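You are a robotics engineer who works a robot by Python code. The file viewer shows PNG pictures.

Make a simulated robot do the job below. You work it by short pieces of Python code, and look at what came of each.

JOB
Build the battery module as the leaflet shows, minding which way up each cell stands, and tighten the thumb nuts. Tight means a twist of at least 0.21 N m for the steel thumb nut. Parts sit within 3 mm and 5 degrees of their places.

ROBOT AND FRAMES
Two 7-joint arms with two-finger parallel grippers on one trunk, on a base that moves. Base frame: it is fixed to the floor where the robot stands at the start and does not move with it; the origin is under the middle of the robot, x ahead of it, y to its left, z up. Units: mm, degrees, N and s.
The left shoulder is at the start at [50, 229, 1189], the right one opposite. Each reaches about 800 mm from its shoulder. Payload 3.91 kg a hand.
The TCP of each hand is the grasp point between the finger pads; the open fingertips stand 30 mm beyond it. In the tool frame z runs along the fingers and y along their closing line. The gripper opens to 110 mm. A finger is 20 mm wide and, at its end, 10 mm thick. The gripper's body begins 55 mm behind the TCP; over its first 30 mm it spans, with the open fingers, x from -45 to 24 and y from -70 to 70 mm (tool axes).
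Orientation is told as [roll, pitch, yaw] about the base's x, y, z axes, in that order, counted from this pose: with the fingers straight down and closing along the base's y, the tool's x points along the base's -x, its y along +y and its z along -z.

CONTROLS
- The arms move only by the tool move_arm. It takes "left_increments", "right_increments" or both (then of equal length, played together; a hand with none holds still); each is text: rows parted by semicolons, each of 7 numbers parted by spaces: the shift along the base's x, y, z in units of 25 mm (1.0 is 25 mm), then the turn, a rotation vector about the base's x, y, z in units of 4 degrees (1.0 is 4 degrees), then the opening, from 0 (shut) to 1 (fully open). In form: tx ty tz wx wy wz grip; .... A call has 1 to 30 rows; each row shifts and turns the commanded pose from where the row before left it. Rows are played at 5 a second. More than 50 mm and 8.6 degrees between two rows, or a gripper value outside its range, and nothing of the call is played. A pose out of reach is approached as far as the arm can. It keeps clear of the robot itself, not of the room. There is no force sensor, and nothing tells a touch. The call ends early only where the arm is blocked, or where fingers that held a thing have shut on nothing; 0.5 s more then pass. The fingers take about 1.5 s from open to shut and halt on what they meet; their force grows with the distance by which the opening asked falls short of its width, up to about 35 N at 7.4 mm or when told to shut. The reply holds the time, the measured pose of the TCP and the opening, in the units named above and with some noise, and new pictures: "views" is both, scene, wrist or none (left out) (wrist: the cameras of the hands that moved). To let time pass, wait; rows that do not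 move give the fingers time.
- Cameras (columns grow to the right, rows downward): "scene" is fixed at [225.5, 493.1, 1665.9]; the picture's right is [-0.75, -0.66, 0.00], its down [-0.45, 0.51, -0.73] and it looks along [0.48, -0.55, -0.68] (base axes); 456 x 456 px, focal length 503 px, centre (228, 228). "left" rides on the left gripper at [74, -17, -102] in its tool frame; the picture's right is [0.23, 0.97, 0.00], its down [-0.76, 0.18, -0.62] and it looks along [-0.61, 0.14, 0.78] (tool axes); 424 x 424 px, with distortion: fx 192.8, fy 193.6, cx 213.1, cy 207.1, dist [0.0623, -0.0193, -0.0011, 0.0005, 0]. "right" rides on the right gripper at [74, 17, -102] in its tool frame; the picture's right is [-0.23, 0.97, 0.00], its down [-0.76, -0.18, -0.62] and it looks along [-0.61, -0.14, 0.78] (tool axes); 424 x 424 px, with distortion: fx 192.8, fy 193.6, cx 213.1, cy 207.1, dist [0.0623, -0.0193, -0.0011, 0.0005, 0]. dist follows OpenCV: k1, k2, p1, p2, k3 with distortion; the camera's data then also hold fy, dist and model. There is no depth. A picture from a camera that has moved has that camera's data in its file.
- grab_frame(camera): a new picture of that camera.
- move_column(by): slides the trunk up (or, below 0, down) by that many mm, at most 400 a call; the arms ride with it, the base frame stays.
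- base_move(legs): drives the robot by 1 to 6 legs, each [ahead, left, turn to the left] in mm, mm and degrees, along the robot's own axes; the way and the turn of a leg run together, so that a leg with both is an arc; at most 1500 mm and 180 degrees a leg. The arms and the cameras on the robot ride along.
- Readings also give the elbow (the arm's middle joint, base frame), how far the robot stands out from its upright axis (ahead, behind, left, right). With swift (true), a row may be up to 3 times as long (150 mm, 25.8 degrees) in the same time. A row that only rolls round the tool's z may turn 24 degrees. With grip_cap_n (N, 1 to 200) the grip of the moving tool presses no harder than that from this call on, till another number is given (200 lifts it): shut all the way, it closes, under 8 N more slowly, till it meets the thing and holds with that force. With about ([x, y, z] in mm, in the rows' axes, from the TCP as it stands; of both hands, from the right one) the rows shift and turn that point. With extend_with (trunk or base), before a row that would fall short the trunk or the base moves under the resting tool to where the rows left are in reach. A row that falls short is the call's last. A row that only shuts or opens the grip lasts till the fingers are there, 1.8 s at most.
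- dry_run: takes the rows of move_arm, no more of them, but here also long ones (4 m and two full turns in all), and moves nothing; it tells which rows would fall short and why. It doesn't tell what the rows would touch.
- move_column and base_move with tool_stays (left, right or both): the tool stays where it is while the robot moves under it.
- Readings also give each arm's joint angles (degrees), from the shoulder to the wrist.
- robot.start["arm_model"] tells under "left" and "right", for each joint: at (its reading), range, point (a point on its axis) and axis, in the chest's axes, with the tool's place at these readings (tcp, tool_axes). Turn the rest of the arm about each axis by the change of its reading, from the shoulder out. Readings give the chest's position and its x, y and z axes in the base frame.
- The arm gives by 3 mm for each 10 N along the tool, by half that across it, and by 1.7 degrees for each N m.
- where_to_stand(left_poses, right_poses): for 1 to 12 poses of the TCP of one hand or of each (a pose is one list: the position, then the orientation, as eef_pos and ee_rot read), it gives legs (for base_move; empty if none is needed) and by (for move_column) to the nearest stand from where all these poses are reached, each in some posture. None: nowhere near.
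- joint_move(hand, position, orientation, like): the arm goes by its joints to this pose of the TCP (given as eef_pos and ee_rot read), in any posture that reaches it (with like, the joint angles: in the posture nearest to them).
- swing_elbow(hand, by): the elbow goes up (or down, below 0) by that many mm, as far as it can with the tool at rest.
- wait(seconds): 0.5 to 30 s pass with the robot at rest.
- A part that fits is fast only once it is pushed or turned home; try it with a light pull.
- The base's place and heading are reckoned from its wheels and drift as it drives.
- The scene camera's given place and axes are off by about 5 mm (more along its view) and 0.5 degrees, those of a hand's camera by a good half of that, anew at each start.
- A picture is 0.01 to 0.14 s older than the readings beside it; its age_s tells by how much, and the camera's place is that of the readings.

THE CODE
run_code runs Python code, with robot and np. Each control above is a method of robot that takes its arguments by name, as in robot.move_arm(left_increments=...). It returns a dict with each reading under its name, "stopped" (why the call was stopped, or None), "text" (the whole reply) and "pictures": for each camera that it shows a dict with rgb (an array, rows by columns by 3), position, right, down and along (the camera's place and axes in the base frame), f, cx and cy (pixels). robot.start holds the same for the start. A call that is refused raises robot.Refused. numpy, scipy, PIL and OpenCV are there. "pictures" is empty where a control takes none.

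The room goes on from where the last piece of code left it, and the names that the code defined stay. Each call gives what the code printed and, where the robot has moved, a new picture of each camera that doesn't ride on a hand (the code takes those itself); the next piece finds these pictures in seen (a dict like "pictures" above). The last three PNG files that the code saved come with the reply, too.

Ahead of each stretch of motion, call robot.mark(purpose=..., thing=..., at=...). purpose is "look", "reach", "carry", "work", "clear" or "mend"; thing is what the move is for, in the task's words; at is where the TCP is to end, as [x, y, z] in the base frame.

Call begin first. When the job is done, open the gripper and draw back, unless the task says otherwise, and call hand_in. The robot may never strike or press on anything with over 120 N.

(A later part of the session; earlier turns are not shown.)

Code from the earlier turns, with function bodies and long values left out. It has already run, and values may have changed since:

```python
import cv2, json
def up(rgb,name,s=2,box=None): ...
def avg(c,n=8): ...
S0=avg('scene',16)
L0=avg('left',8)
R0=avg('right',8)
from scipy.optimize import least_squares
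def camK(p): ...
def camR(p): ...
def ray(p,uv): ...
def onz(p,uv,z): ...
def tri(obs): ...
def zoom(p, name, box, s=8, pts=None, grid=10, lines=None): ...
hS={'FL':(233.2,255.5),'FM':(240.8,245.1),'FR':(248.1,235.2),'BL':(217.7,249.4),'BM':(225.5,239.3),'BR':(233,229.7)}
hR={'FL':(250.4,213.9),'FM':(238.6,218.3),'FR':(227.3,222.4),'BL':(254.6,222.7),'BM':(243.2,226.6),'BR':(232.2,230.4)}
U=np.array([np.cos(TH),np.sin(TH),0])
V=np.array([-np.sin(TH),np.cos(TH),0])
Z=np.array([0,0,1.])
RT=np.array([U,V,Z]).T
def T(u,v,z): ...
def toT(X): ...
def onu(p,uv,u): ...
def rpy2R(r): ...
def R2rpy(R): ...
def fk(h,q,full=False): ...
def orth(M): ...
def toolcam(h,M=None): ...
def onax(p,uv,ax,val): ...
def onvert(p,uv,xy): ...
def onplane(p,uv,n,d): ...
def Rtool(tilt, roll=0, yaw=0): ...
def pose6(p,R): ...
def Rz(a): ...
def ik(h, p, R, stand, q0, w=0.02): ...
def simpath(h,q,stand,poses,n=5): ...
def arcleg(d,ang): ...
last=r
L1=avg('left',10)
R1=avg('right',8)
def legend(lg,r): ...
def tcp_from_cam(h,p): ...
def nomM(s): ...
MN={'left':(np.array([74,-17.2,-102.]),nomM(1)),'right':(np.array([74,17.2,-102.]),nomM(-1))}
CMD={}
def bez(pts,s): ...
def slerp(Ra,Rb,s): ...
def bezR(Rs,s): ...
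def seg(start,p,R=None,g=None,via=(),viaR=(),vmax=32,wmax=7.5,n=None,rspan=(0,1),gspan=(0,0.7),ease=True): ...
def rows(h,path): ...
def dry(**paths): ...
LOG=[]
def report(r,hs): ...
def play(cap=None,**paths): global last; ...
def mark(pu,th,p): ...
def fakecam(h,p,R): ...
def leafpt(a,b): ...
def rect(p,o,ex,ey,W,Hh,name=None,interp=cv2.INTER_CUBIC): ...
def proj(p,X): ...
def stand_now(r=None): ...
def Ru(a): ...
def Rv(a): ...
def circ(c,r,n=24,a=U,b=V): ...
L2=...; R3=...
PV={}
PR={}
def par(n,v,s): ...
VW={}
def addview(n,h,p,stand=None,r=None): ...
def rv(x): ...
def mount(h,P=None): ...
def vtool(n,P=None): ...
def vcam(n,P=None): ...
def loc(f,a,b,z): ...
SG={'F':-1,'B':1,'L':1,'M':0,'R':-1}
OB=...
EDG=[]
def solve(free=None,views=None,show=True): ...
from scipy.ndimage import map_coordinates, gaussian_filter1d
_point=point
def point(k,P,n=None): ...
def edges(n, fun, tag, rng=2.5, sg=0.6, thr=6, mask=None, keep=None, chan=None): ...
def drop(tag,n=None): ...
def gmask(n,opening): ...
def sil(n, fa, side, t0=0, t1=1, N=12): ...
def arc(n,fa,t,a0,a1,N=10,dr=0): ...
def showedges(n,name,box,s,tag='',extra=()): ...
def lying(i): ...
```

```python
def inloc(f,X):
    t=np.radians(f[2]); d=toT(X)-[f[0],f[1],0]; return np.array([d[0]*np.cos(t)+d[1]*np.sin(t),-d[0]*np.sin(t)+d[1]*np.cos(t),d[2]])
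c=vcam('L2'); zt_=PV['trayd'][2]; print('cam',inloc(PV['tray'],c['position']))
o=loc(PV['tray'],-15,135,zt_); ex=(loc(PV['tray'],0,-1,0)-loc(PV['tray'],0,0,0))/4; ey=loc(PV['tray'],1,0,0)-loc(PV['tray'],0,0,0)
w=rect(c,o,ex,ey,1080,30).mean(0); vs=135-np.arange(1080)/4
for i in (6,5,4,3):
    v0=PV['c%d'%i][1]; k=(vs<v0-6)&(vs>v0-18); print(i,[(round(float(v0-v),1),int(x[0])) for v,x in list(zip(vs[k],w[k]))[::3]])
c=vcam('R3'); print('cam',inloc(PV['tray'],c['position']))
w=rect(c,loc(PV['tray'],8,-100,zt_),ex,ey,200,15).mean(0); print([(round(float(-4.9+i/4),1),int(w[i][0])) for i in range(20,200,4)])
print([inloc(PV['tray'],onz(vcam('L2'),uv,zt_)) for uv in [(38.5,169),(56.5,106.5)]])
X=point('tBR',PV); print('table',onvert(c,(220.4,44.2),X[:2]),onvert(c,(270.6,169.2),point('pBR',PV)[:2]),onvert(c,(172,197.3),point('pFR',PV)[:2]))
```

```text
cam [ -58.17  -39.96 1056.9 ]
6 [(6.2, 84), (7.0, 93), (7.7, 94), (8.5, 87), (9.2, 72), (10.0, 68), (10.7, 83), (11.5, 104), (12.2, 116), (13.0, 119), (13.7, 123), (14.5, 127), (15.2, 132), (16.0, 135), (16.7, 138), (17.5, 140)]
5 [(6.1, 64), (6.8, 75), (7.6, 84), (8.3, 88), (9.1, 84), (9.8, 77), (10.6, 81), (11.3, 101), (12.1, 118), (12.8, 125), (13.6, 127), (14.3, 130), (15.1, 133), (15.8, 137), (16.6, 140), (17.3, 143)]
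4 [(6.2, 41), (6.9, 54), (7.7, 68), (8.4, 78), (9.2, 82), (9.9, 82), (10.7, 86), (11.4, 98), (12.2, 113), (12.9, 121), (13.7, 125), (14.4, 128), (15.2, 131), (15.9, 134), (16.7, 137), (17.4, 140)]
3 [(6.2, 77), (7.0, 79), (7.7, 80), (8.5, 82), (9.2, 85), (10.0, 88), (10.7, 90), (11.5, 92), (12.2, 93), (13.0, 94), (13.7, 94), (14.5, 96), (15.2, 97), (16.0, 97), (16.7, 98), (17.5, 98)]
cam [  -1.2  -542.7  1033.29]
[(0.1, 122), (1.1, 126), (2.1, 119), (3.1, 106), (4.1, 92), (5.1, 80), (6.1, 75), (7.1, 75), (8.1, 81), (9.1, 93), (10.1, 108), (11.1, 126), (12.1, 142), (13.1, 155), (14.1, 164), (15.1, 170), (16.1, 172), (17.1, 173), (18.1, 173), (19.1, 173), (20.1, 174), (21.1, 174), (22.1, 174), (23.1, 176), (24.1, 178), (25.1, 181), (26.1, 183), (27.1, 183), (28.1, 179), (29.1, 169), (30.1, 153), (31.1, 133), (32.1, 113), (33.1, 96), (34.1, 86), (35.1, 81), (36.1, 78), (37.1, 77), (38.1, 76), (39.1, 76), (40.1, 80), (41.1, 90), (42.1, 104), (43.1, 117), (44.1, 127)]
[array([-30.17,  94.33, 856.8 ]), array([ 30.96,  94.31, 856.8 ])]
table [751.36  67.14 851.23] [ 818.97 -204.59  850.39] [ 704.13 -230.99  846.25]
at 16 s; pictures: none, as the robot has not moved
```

```python
CMD['left'][0]=vtool('L2')[0].copy()
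RP=Rtool(45,180,-0.6); RI=Rtool(45,0,-0.6); GP=np.array([0,0,30.])
def pickpose(i,d,z=868.): return loc(PV['tray'],PV['c%d'%i][0]+d,PV['c%d'%i][1],z)-RP@GP
p=pickpose(2,26)
mark('reach','cell',p); play(left=seg(CMD['left'],p,RP,via=[p+Z*35,p+Z*20],vmax=14))
L3=avg('left',24); addview('L3','left',L3,None,last)
print(toT(vtool('L3')[0]-CMD['left'][0]))
ex_=[sil('L3',lying(i),s)(PV) for i in range(1,6) for s in (-1,1)]+[arc('L3',lying(i),t,-90,90)(PV) for i in range(1,6) for t in (0,1)]
zoom(vcam('L3'),'a.png',(0,40,424,270),3.3,lines=[proj(vcam('L3'),l) for l in ex_],grid=20)
zoom(vcam('L3'),'b.png',(150,90,310,250),7)
```

```text
left t 17.5 uvz [672.   -41.02 890.6 ] err [ 0.66 -0.85  1.39] rot err [0.07 0.1  0.17] open 34.6 q [83.3, 64.3, -112.7, 104.3, 28.6, -38.8, -102.9] elbow [ 333.  127. 1165.] chest [213.3, -329.4, 1189.7]
[-0.16 -0.55  1.44]
at 17 s; pictures: scene, a.png, b.png
```

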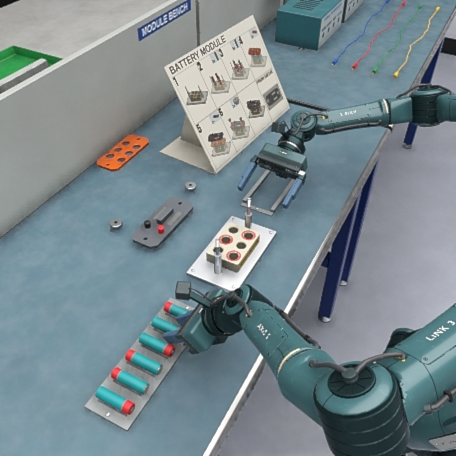

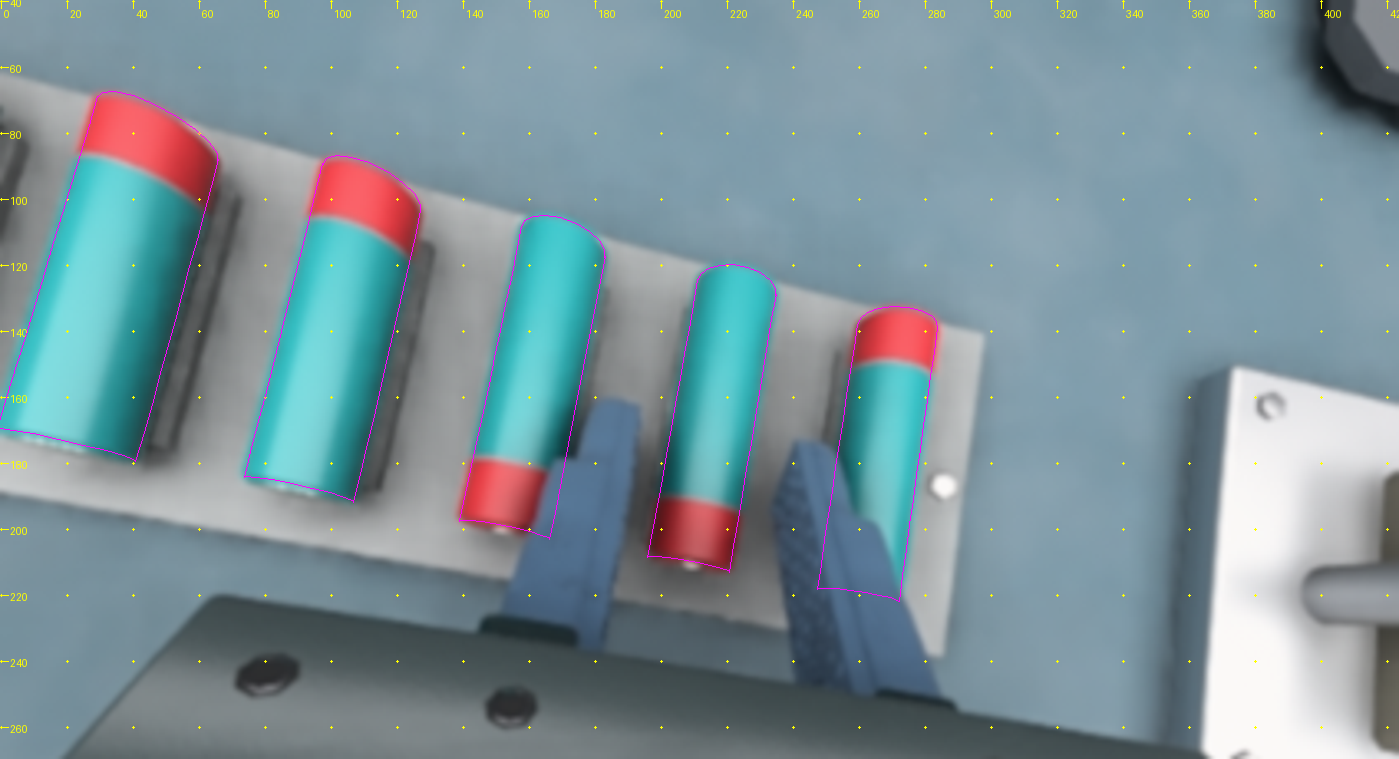

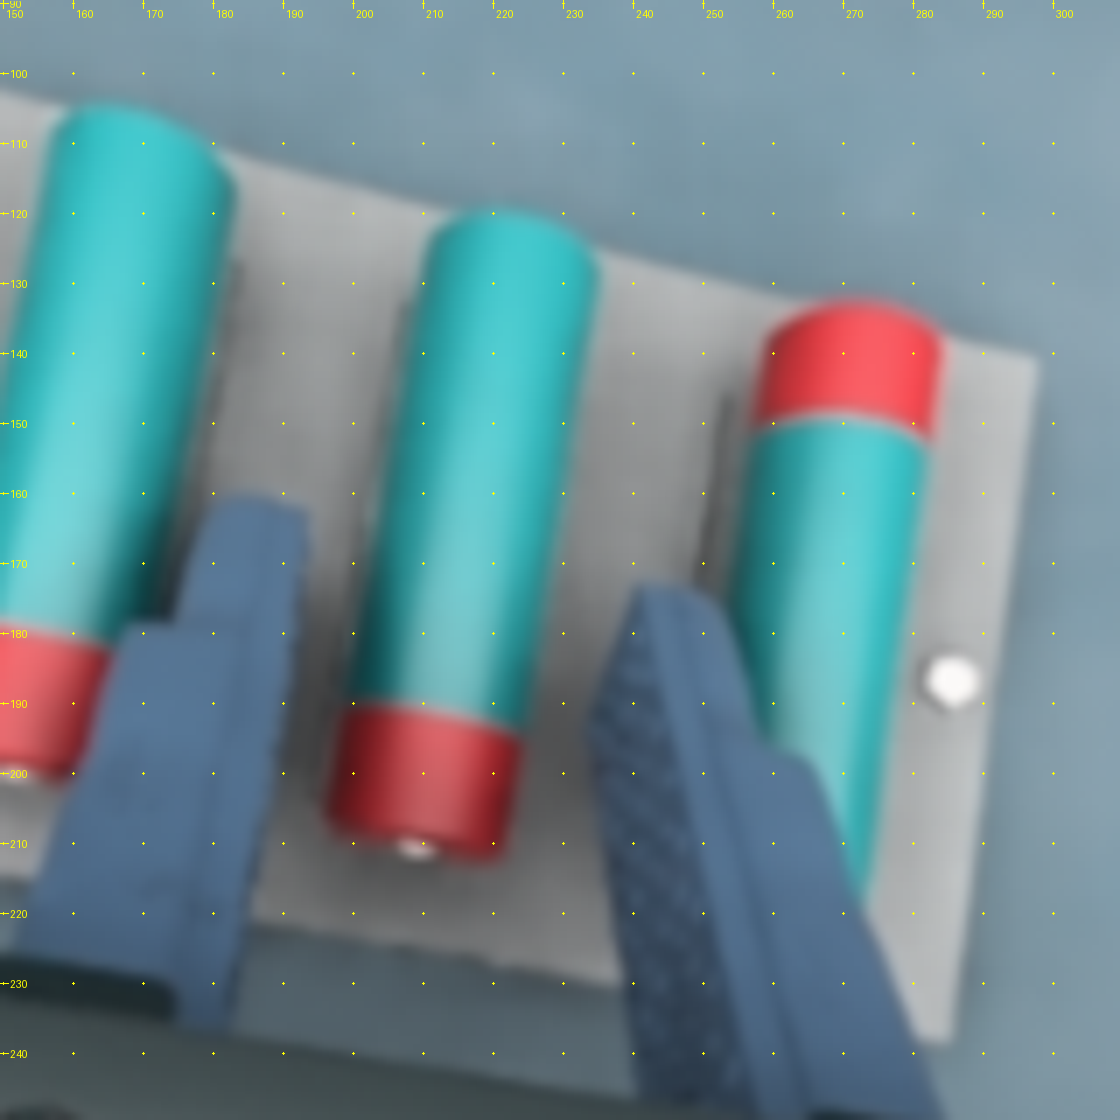

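```python
OB['L3']={'tBR':(297.9,140.4),'tFR':(285.3,238.8),'xscR':(285.5,186.7),'pBL':(373.2,150.3)}
def lyedges(n,cells,op,rng=2.5):
    m=gmask(n,op)
    for i in cells:
        t0,t1=(.27,.93) if i in (2,3,6) else (.07,.73)
        for sd in (-1,1): edges(n,sil(n,lying(i),sd,t0,t1,8),'ly',rng,mask=m,chan=[-1,.5,.5])
        for t in (0,1): edges(n,arc(n,lying(i),t,-55,55,6),'ly',rng,mask=m,chan=[-1,.5,.5])
def line(k1,k2,N=10,t0=.05,t1=.95):
    ts=np.linspace(t0,t1,N)[:,None]
    return lambda P:point(k1,P)*(1-ts)+point(k2,P)*ts
lyedges('L3',range(1,6),35)
for n in ('L2','L3'):
    edges(n,line('tFL','tFR',20),'tray',mask=gmask(n,35))
s=solve(show=False)
print({k:PV[k] for k in ('mleft','fleft','mright','fing','mod','holes','plate','tray','trayd','cell','c2','nL2','nL3')})
for n in ('L2','L3'):
    a,b=vtool(n); print(n,toT(a),'tip in tray',inloc(PV['tray'],a+b@GP),'cell in tool',(lying(2)(PV)[0]-a)@b,(lying(2)(PV)[1]-a)@b)
for r,c in LOG:
    a,b=fk('left',r['left_joint angles']); A=np.array(r['chest axes']).T; print(toT(A@a+r['chest position']),toT(r['left_eef_pos']))
```

```text
{'mleft': array([ 1.14, -1.26, -0.67,  0.19, -0.12, -0.28]), 'fleft': array([1.]), 'mright': array([-1.74, -0.66,  2.38, -0.21, -0.33,  0.  ]), 'fing': array([ 9.62, 30.02,  1.04]), 'mod': array([ 689.15, -287.46,   -0.64]), 'holes': array([ 19.02,  36.09, 888.2 ]), 'plate': array([ 59.37, 104.62, 862.13]), 'tray': array([702.37,  22.42,  -0.55]), 'trayd': array([ 44.89, 134.79, 856.96]), 'cell': array([ 9.76, 68.5 , 12.28]), 'c2': array([-35.29, -62.92]), 'nL2': array([-0.24, -0.08,  0.34,  0.03,  0.04, -0.01]), 'nL3': array([ 0.43,  0.13, -0.41,  0.05, -0.02, -0.  ])}
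L2 [663.4 -35.6 931.3] tip in tray [-17.23 -58.16 910.06] cell in tool [-41.65   4.6   46.12] [ 6.86  5.27 94.48]
L3 [671.62 -40.7  890.24] tip in tray [ -8.96 -63.33 869.  ] cell in tool [-18.48  -0.47  11.24] [30.03 -0.33 59.6 ]
[ 438.74 -201.32 1202.51] [ 437.51 -201.14 1202.7 ]
[ 438.89 -201.08 1204.4 ] [ 437.8  -201.21 1202.8 ]
[664.61 -37.45 931.91] [663.75 -36.03 930.6 ]
[672.72 -42.94 890.69] [672.   -41.02 890.6 ]
at 17 s; pictures: none, as the robot has not moved
```

```python
def boxpts(x,y,z,st=6):
    g=[np.linspace(a,b,max(2,int(abs(b-a)/st)+1)) for a,b in (x,y,z)]; G=np.stack(np.meshgrid(*g,indexing='ij'),-1)
    m=np.ones(G.shape[:3],bool); m[1:-1,1:-1,1:-1]=False; return G[m]
def handpts(h,op):
    o=op/2; F=np.concatenate([boxpts((-10,10),(s*o,s*(o+t)),z,4) for s in (-1,1) for t,z in ((10.5,(3,30)),(16,(-55,3)))])
    B=np.concatenate([boxpts((-45,24),(-72,72),(-85,-55)),boxpts((-45,45),(-60,60),(-200,-85),10)])
    C=boxpts((-25,25),(-25,25),(-32,4))@MN[h][1].T+MN[h][0]
    return {'fing':F,'body':B,'cam':C}
def dcyl(X,A,B,r):
    L=np.linalg.norm(B-A); d=(B-A)/L; t=(X-A)@d; rr=np.linalg.norm(X-A-t[:,None]*d,axis=1)-r; hh=np.abs(t-L/2)-L/2
    return np.hypot(np.maximum(rr,0),np.maximum(hh,0))+np.minimum(np.maximum(rr,hh),0)
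def dbox(X,c,hs):
    q=np.abs(X@RT-c)-hs; return np.linalg.norm(np.maximum(q,0),axis=1)+np.minimum(q.max(1),0)
INTRAY={1,2,3,4,5,6}; PLACED=[]
def obstacles():
    O={'table':lambda X:dbox(X,[860,-285,830],[355,640,22]),'block':lambda X:dbox(X,[*PV['mod'][:2],875],[38,57,13.3])}
    for s in 'LR':
        p=point('s'+s+'3',PV); O['post'+s]=lambda X,p=p:np.minimum(dcyl(X,p-Z*100,p,4),dcyl(X,p-Z*100,p-Z*44,8))
    for i in INTRAY: O['c%d'%i]=lambda X,i=i:dcyl(X,*lying(i)(PV)[:2],10.5)
    for k in PLACED: O[k]=lambda X,k=k:dcyl(X,point('h'+k,PV),point('h'+k,PV)+Z*PROT,10.5)
    O.update(EXTRA); return O
PROT=46; EXTRA={}
from scipy.spatial import cKDTree
def clearance(h,path,held=None,start=None,lim=25,opmin=0):
    O=obstacles(); oh='right' if h=='left' else 'left'
    tr_=cKDTree(np.concatenate(list(handpts(oh,CMD[oh][2]).values()))@CMD[oh][1].T+CMD[oh][0]); O['other']=lambda X:tr_.query(X,distance_upper_bound=80)[0]
    a=start or CMD[h]; res={}
    for i,b in enumerate(path):
        for s in (.5,1):
            p=a[0]+(b[0]-a[0])*s; R=slerp(a[1],b[1],s); parts=handpts(h,max(opmin,b[2]))
            if held is not None: parts['held']=held
            for pn,X in parts.items():
                W=X@R.T+p
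                for on,f in O.items():
                    d=f(W).min()
                    if d<res.get((pn,on),(lim,))[0]: res[pn,on]=(round(float(d),1),i)
        a=b
    print('rows',len(path),res)
def cylpts(A,B,r):
    d=(B-A)/np.linalg.norm(B-A); e=np.cross(d,[.3,.9,.1]); e/=np.linalg.norm(e); f=np.cross(d,e)
    return np.array([x for t in np.linspace(0,1,10) for x in circ(A+(B-A)*t,r,12,e,f)])
AX=np.array([1,0,1.])/np.sqrt(2)
def carry(k,bot,hov=8,start=None,up0=270,up1=170,R=None,dxy=np.zeros(3)):
    s0=start or CMD['left']; R=RI if R is None else R; p=point('h'+k,PV)+Z*hov-R@bot+dxy
    return seg(s0,p,R,via=[s0[0]+Z*up0,p+Z*up1],viaR=[Rtool(45,90)],rspan=(.07,.85),wmax=8.4,vmax=24)
s0=[CMD['left'][0]+T(0,.3,-1),RP,0.]
botT=GP+AX*(69-26); INTRAY.discard(2)
pc=carry('BM',botT,start=s0)
clearance('left',pc,cylpts(botT-AX*69,botT,10.5),start=s0,opmin=20)
dry(left=pc)
mark('reach','cell',s0[0]); play(left=[[s0[0],RP,30.],s0])
L4=avg('left',24); addview('L4','left',L4,None,last); zoom(vcam('L4'),'b.png',(150,90,310,250),7)
print(last['text'])
```

```text
rows 28 {('fing', 'table'): (13.8, 0), ('fing', 'c1'): (11.1, 0), ('fing', 'c3'): (10.7, 0), ('held', 'table'): (10.5, 0), ('held', 'c1'): (21.6, 0), ('held', 'c3'): (20.8, 0), ('held', 'block'): (7.9, 27)}
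{'left': 28} every row is in reach
left t 18.1 uvz [671.81 -40.56 889.5 ] err [ 0.47 -0.69  1.29] rot err [0.  0.1 0.1] open 23.4 q [83.2, 64.3, -112.7, 104.2, 28.4, -38.8, -102.8] elbow [ 333.  127. 1165.] chest [213.3, -329.4, 1189.7]
t: 18.1
left_eef_pos: [662.3, 119.7, 889.5]
left_ee_rot: [0.0, 44.9, -166.8]
left_opening: 23.4
left_joint angles: [83.2, 64.3, -112.7, 104.2, 28.4, -38.8, -102.8]
left_elbow: [293.9, 202.0, 1165.2]
right_eef_pos: [773.3, -281.5, 927.2]
right_ee_rot: [0.1, 66.2, -81.0]
right_opening: 109.9
right_joint angles: [59.9, 35.0, -72.5, 68.0, -44.9, 53.8, -84.6]
right_elbow: [576.8, -642.5, 1062.8]
left joints allow a turn about the tool's z of: [90.0, -360.0]
trunk travel left (down, up): [-409.0, 94.0]
robot x, y, heading: [213.0, -329.9, 13.3]
stands out: [627.0, 295.0, 568.0, 460.0]
chest position: [213.3, -329.4, 1189.7]
chest axes: [[0.9737, 0.2276, 0.0], [-0.2276, 0.9737, 0.0], [0.0, 0.0, 1.0]]
at 18 s; pictures: scene, b.png
```

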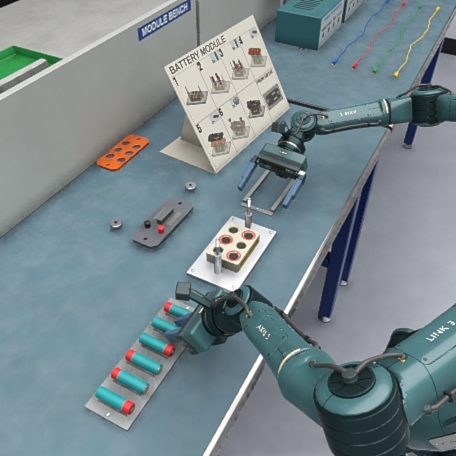

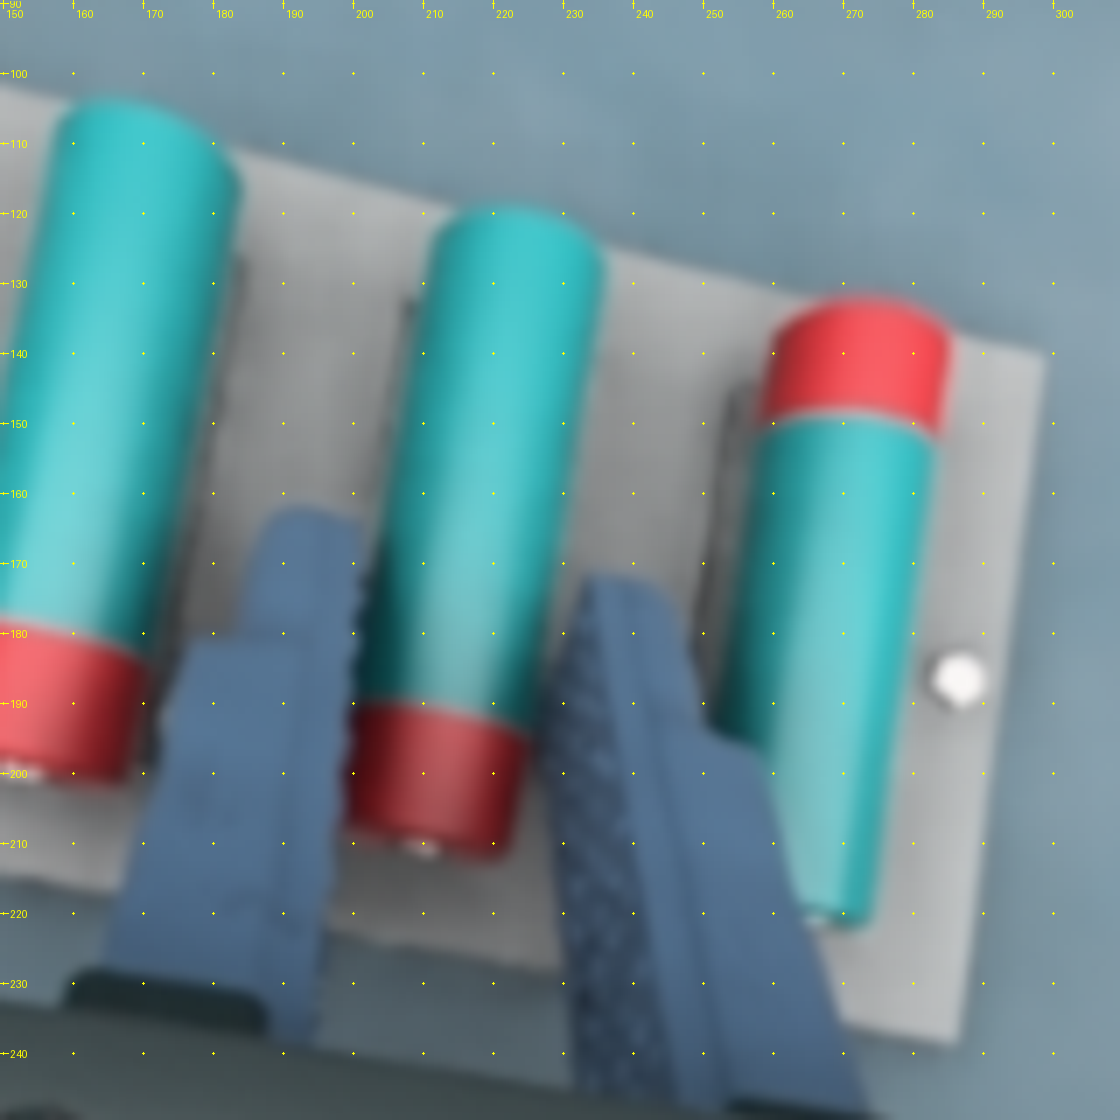

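```python
L4=avg('left',24); addview('L4','left',L4); zoom(vcam('L4'),'b.png',(150,90,310,250),7)
print(toT(vtool('L4')[0]-CMD['left'][0]))
```

```text
[-1.08 -0.79  1.86]
at 18 s; pictures: b.png
```

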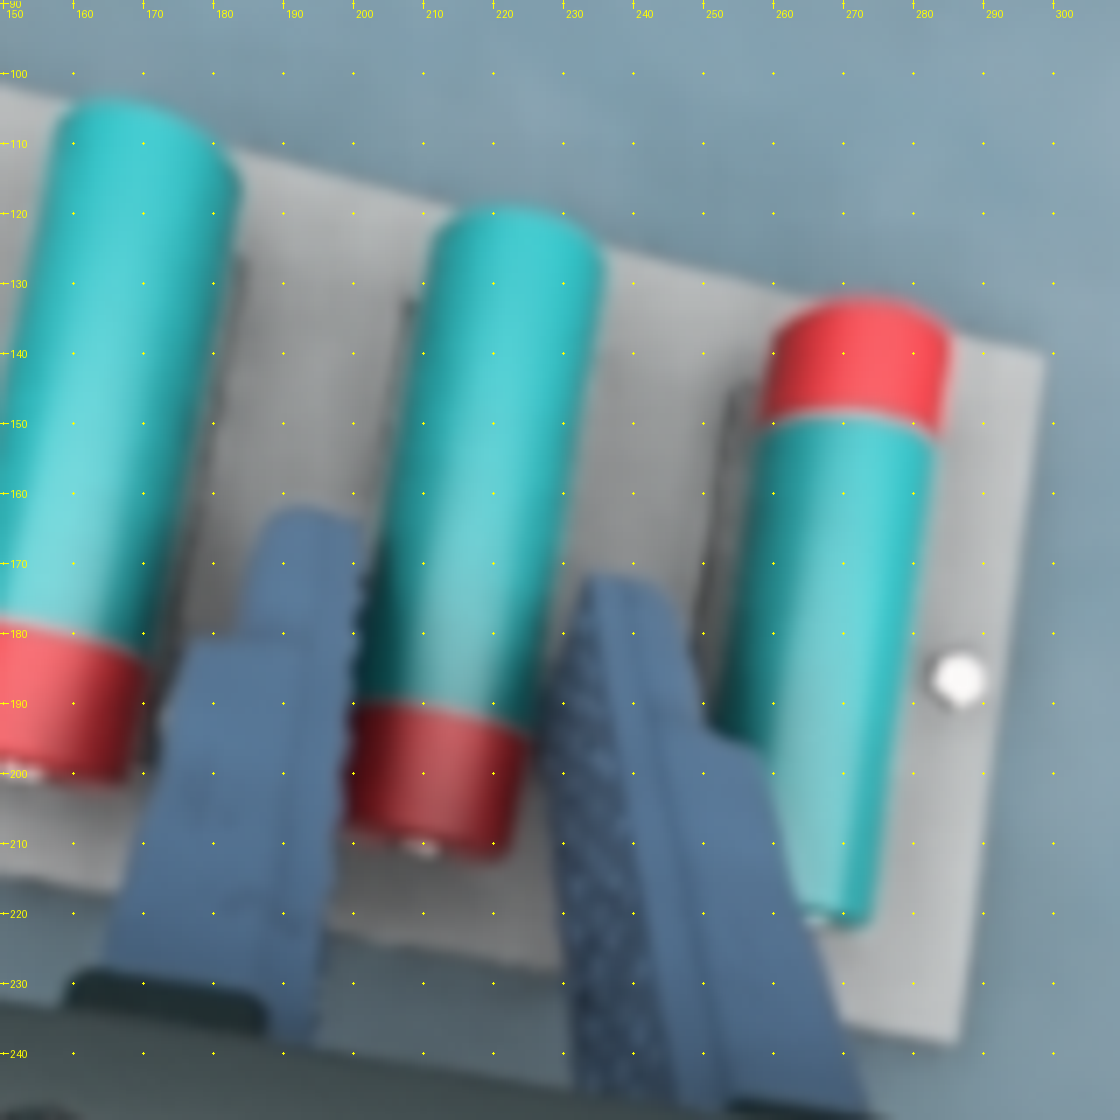

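```python
last=robot.wait(seconds=0.5); report(last,['left'])
L4=avg('left',24); addview('L4','left',L4,None,last); zoom(vcam('L4'),'b.png',(150,90,310,250),7)
print(toT(vtool('L4')[0]-CMD['left'][0]))
```

```text
left t 18.6 uvz [671.81 -40.56 889.5 ] err [ 0.47 -0.69  1.29] rot err [0.  0.1 0.1] open 23.3 q [83.2, 64.3, -112.7, 104.2, 28.4, -38.8, -102.8] elbow [ 333.  127. 1165.] chest [213.3, -329.4, 1189.7]
[-0.32 -0.74  1.57]
at 19 s; pictures: scene, b.png
```

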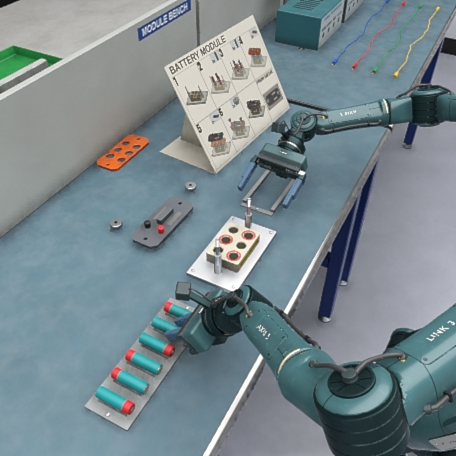

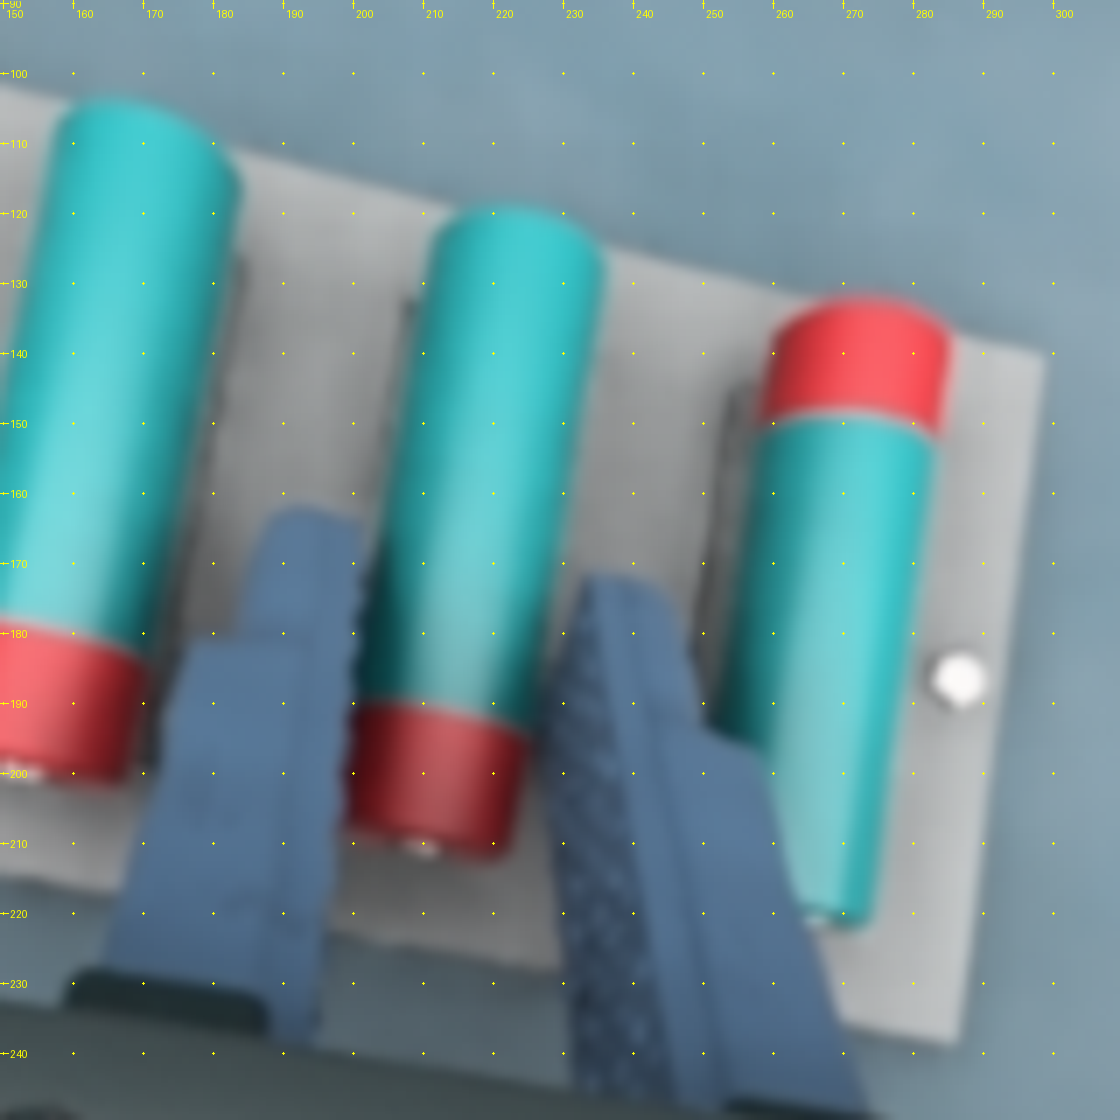

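```python
p0=CMD['left'][0].copy(); p1=p0+Z*1.8
mark('mend','cell',p1); play(left=[[p0,RP,28.],[p1,RP,28.],[p1,RP,28.],[p1,RP,0.]])
L5=avg('left',24); addview('L5','left',L5,None,last); zoom(vcam('L5'),'b.png',(150,90,310,250),7)
print(toT(vtool('L5')[0]-CMD['left'][0]))
```

```text
left t 20.1 uvz [671.66 -40.32 891.3 ] err [ 0.32 -0.45  1.29] rot err [ 0.07  0.1  -0.23] open 19.7 q [83.6, 64.6, -112.8, 104.3, 29.0, -38.4, -103.7] elbow [ 332.  127. 1166.] chest [213.3, -329.4, 1189.7]
[ 0.03 -0.14  1.86]
at 20 s; pictures: scene, b.png
```

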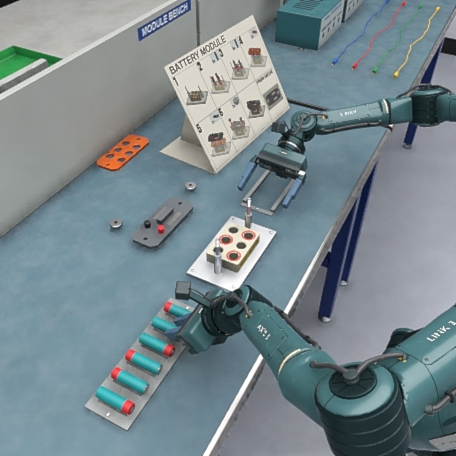

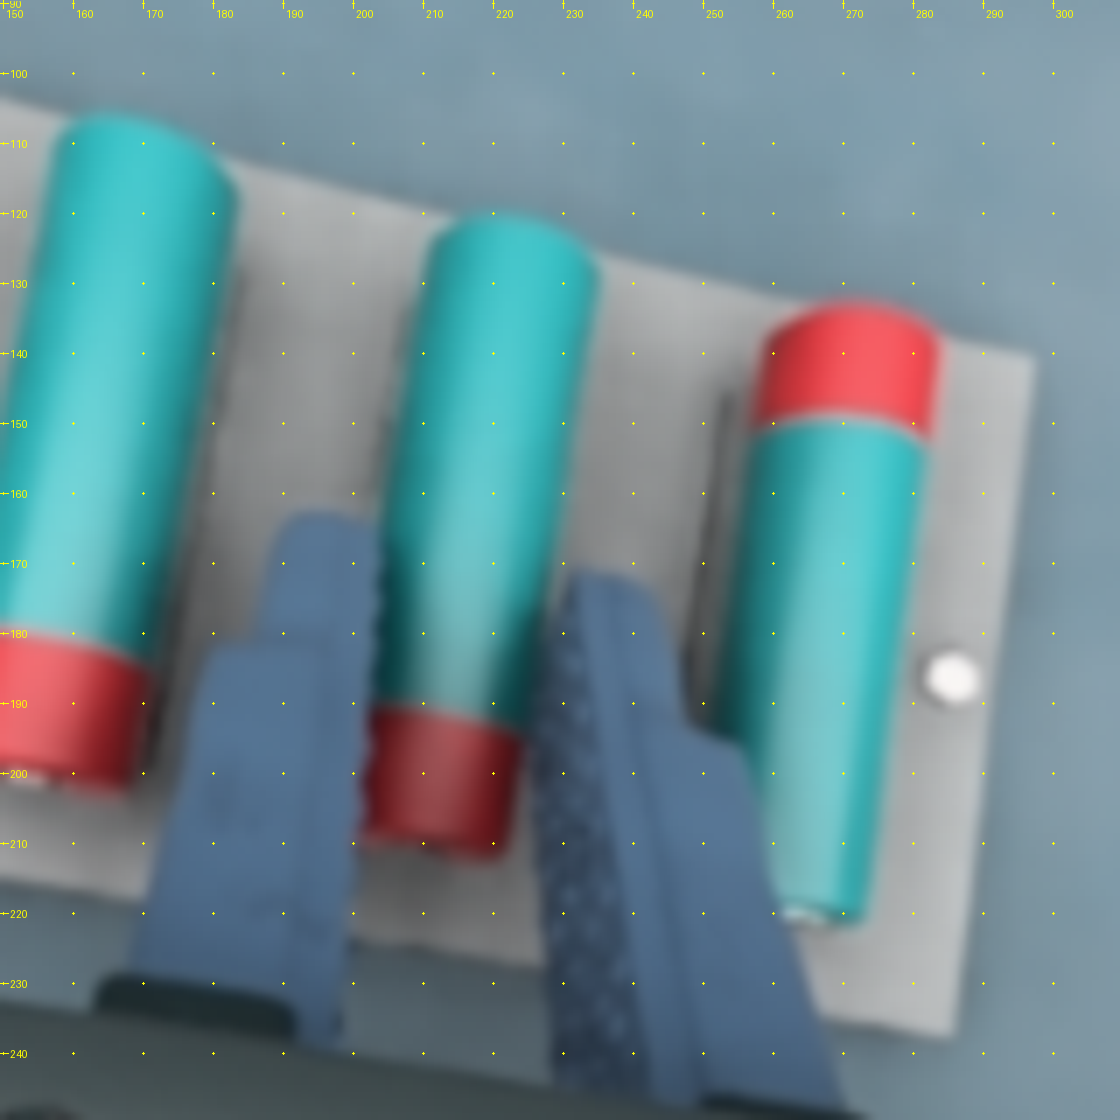

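```python
PICK0=CMD['left'][0].copy(); PICKOFF=PICK0-pickpose(2,26); print(toT(PICKOFF))
NX=np.array([-1,0,1.])/np.sqrt(2)   # down at the pick, forward at the placing
botT=GP+AX*(69-26)+NX*1.8
pc=carry('BM',botT)
mark('carry','cell',pc[-1][0]); play(left=pc[:2])
Lx=avg('left',8); dd=np.abs(Lx['rgb'][125:210,208:222]-L5['rgb'][125:210,208:222]).mean()
def redrow(p):
    c=(p['rgb'][100:230,213:219]@np.array([-1,.5,.5])).mean(1); g=gaussian_filter1d(c,1,order=1); return 100+int(g[:50].argmax()),100+int(g.argmin())
print(dd,redrow(Lx),redrow(L5))
if last['left_opening']>18.5 and np.abs(np.subtract(redrow(Lx),redrow(L5))).max()<=2:
    play(left=pc[2:])
    L6=avg('left',24); R6=avg('right',16); S6=avg('scene',4); addview('L6','left',L6,None,last)
    up(L6['rgb'],'a.png',2.4); zoom(R6,'b.png',(130,0,280,170),7)
else: up(Lx['rgb'],'a.png',2.4)
```

```text
[0.08 0.32 0.8 ]
left t 21.0 uvz [671.84 -42.12 926.  ] err [ 0.41 -0.73  0.67] rot err [ 0.14  0.1  -0.26] open 19.7 q [90.6, 66.3, -114.8, 107.6, 35.7, -40.9, -108.2] elbow [ 324.  135. 1183.] chest [213.8, -328.8, 1188.0]
7.653244631185808 (121, 192) (122, 192)
left t 26.8 uvz [ 685.78 -288.53  961.6 ] err [ 0.61 -1.09  1.19] rot err [ 0.14 -0.1  -0.26] open 19.7 q [71.4, 30.0, -84.4, 103.4, 29.7, -77.7, 77.3] elbow [ 447.   -8. 1102.] chest [213.7, -328.9, 1187.7]
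at 27 s; pictures: scene, a.png, b.png
```

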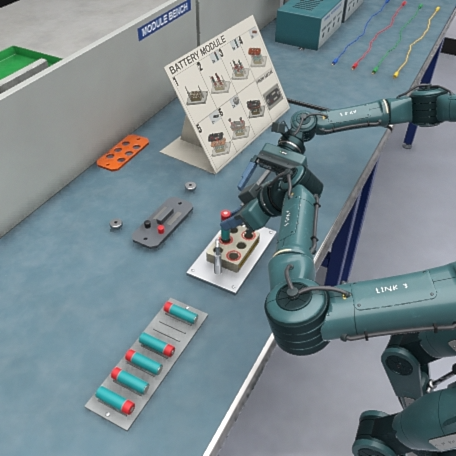

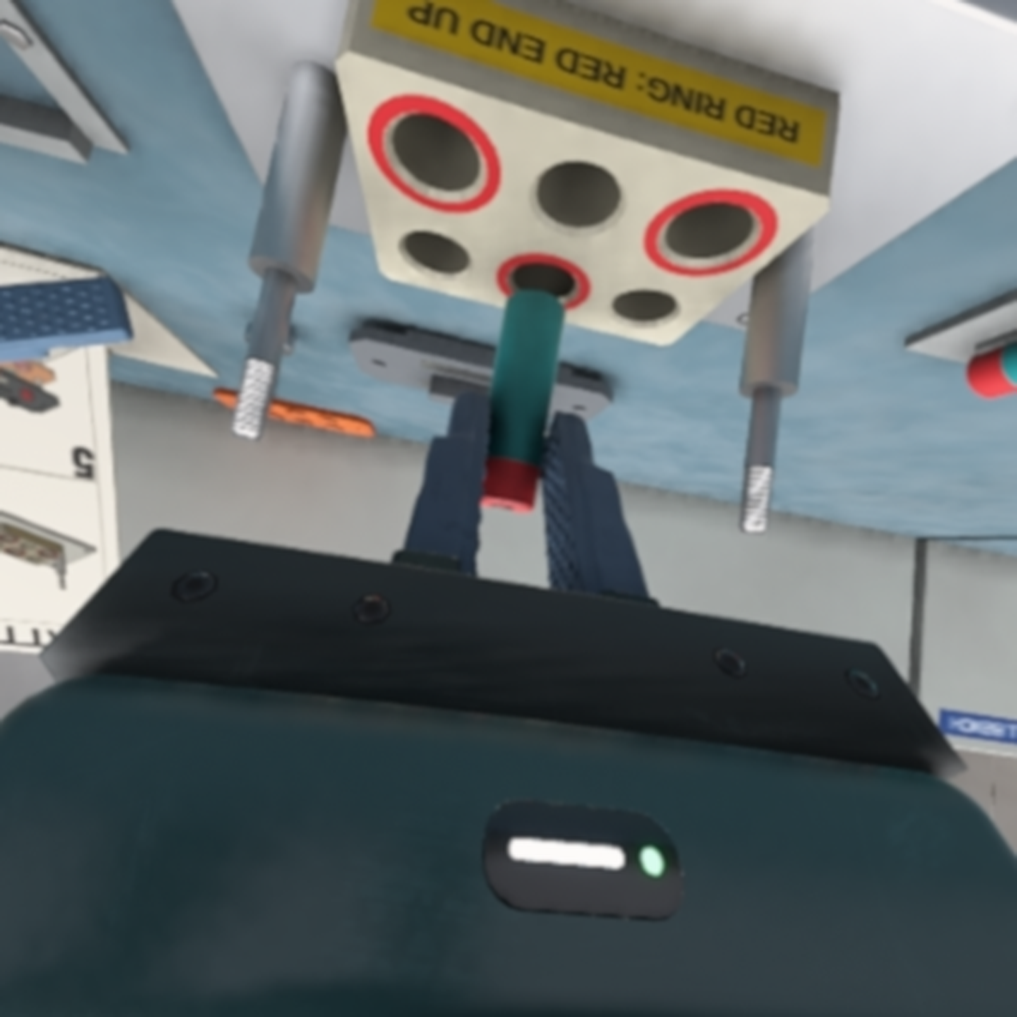

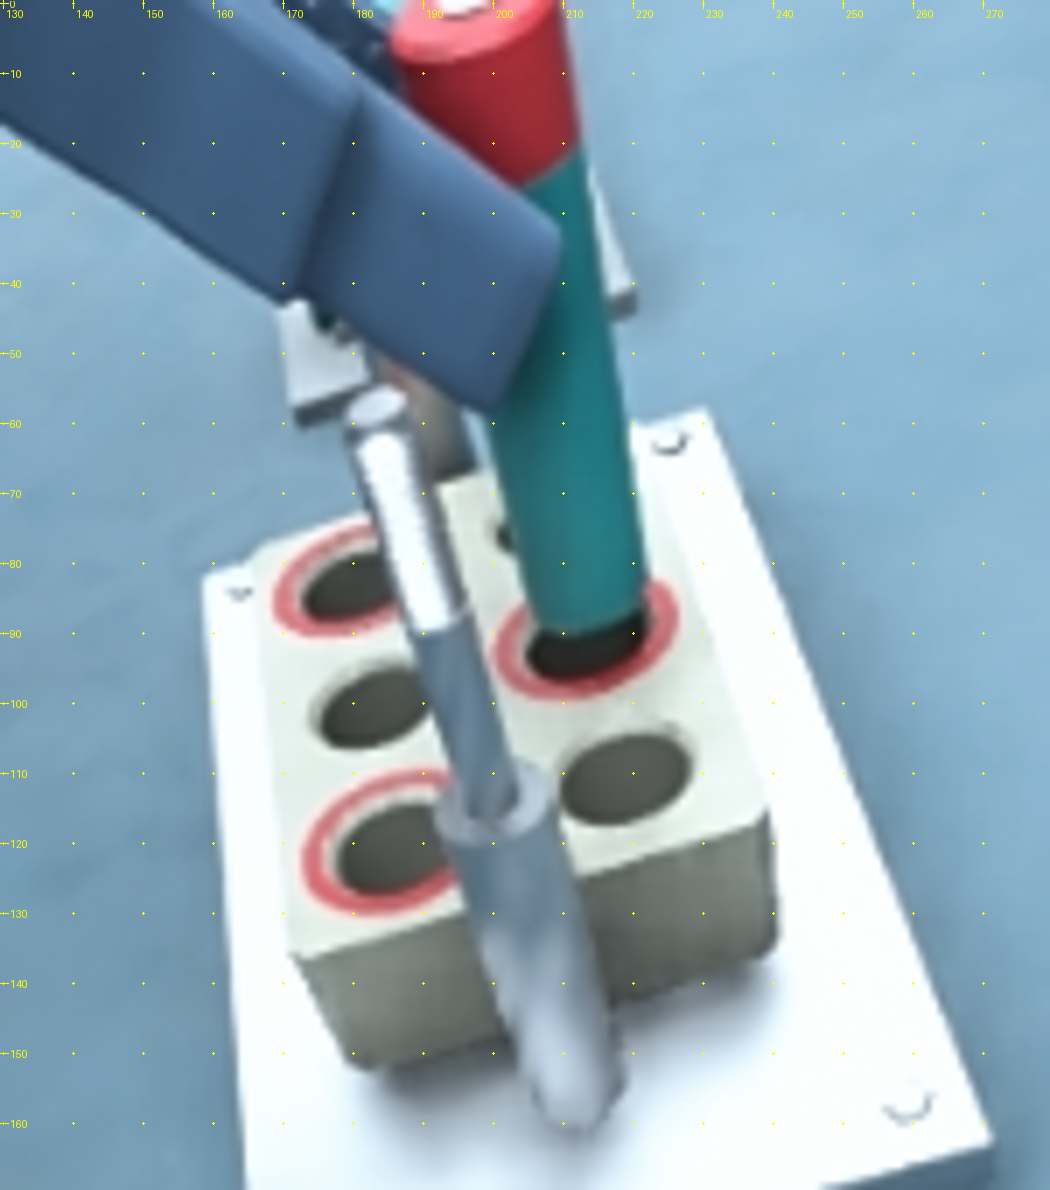

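```python
addview('R6','right',R6,None,last)
for n in ('L4','L5'): VW.pop(n,None); PV.pop('n'+n,None)
par('ring',[12.3,15.3],2); par('pr',[7.3,3.8],1); par('holer',[10.5,1.2],1)
def ringf(k,j,N=28):
    an=np.linspace(0,2*np.pi,N,endpoint=False)[:,None]
    return lambda P:point('h'+k,P)+P['ring'][j]*(np.cos(an)*U+np.sin(an)*V)
def postf(s,j):
    return lambda P:(point('s'+s+'1',P)-Z*(54 if j==0 else 0),point('s'+s+('1' if j==0 else '3'),P),P['pr'][j])
def visible(n,cyls,mg=2.0):
    o=vcam(n)['position']
    def keep(X,uv):
        ok=np.ones(len(X),bool)
        for i,x in enumerate(X):
            Q=x+(o-x)*np.linspace(0,.8,120)[:,None]
            for A,B,r in cyls:
                if dcyl(Q,A,B,r).min()<mg: ok[i]=False
        return ok
    return keep
def occl(held=None,skip=None):
    L=[postf(s,j)(PV) for s in 'LR' for j in (0,1) if s!=skip]+[(point('h'+k,PV),point('h'+k,PV)+Z*PROT,10.2) for k in PLACED if k!=skip]
    return L+([held] if held is not None else [])
def modedges(n,held=None,op=20,rng=2.,xm=None):
    drop('mod',n); h=VW[n]['h']; m=None if h=='scene' else gmask(n,op)
    if xm is not None: m=xm if m is None else (m|xm)
    for k in ('FL','FR','BM'):
        for j in (0,1):
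            if j==0 and (h!='left' or k in PLACED): continue
            edges(n,ringf(k,j),'mod',rng if j else min(rng,1.5),mask=m,keep=visible(n,occl(held)),chan=[-1,.5,.5])
    for s in 'LR':
        for sd in (-1,1):
            edges(n,sil(n,postf(s,0),sd,.6,.92,5),'mod',rng,mask=m,keep=visible(n,occl(held,s)))
            edges(n,sil(n,postf(s,1),sd,.2,.92,6),'mod',rng,mask=m,keep=visible(n,occl(held,s)))
def handmask(n,h,op):
    m=np.zeros(VW[n]['p']['rgb'].shape[:2],np.uint8); c=vcam(n); p,R=CMD[h][:2]
    bs=[[[x,s*(op/2+y),z] for x in (-10,10) for y in (0,th) for z in (z0,z1)] for s in (-1,1) for z0,z1,th in ((2,30,11),(-55,3,16))]+[[[x,y,z] for x in (-45,24) for y in (-70,70) for z in (-55,-85)]]
    for b in bs: cv2.fillConvexPoly(m,cv2.convexHull(np.round(np.clip(proj(dict(c,dist=np.zeros(5)) if b is bs[-1] else c,np.array(b)@R.T+p),-2000,2000)).astype(np.int32)),1)
    return cv2.dilate(m,np.ones((7,7),np.uint8))
def nomheld(n,bot,L=69.5):
    a,b=vtool(n); return (a+b@bot,a+b@(bot-AX*L),10.2)
hd=nomheld('L6',botT)
for it in range(3):
    modedges('L6',hd,rng=3 if it==0 else 1.5); modedges('R6',hd,110,1.5,handmask('R6','left',20)); 
    solve(['nL6','nR6','ring','pr'],['L6','R6'],show=False)
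solve(show=False)
modedges('L6',hd,rng=1.5); solve(show=False)
print({k:PV[k] for k in ('mleft','fleft','mright','fing','mod','holes','plate','post','tray','trayd','cell','ring','pr','nL2','nL3','nL6','nR6','nR3')})
showedges('L6','a.png',(80,0,360,240),4.5,'mod',extra=[sil('L6',lambda P:nomheld('L6',botT),s)(PV) for s in (-1,1)]+[circ(nomheld('L6',botT)[0],10)])
showedges('R6','b.png',(130,0,280,170),7,'mod',extra=[sil('R6',lambda P:nomheld('L6',botT),s)(PV) for s in (-1,1)]+[circ(nomheld('L6',botT)[0],10)])
```

```text
{'mleft': array([ 1.62, -1.44, -0.81,  0.14, -0.2 , -0.27]), 'fleft': array([1.]), 'mright': array([-1.27, -0.82,  2.03, -0.26, -0.38, -0.06]), 'fing': array([ 9.7 , 30.19,  1.25]), 'mod': array([ 689.16, -287.46,   -0.62]), 'holes': array([ 19.19,  36.19, 889.17]), 'plate': array([ 59.36, 104.65, 863.02]), 'post': array([ 72.36, 918.2 , 929.  , 962.53]), 'tray': array([702.43,  22.43,  -0.57]), 'trayd': array([ 44.88, 134.74, 857.81]), 'cell': array([ 9.75, 68.46, 12.25]), 'ring': array([12.45, 16.19]), 'pr': array([7.9 , 3.78]), 'nL2': array([-0.15, -0.07,  0.53,  0.05,  0.02,  0.  ]), 'nL3': array([ 0.48,  0.13, -0.17,  0.06, -0.03,  0.01]), 'nL6': array([-0.02, -0.03, -0.76,  0.06, -0.03,  0.04]), 'nR6': array([-0.24, -0.11, -0.09, -0.02, -0.1 , -0.01]), 'nR3': array([-0.21,  0.1 ,  0.33,  0.02, -0.01,  0.05])}
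at 27 s; pictures: a.png, b.png
```

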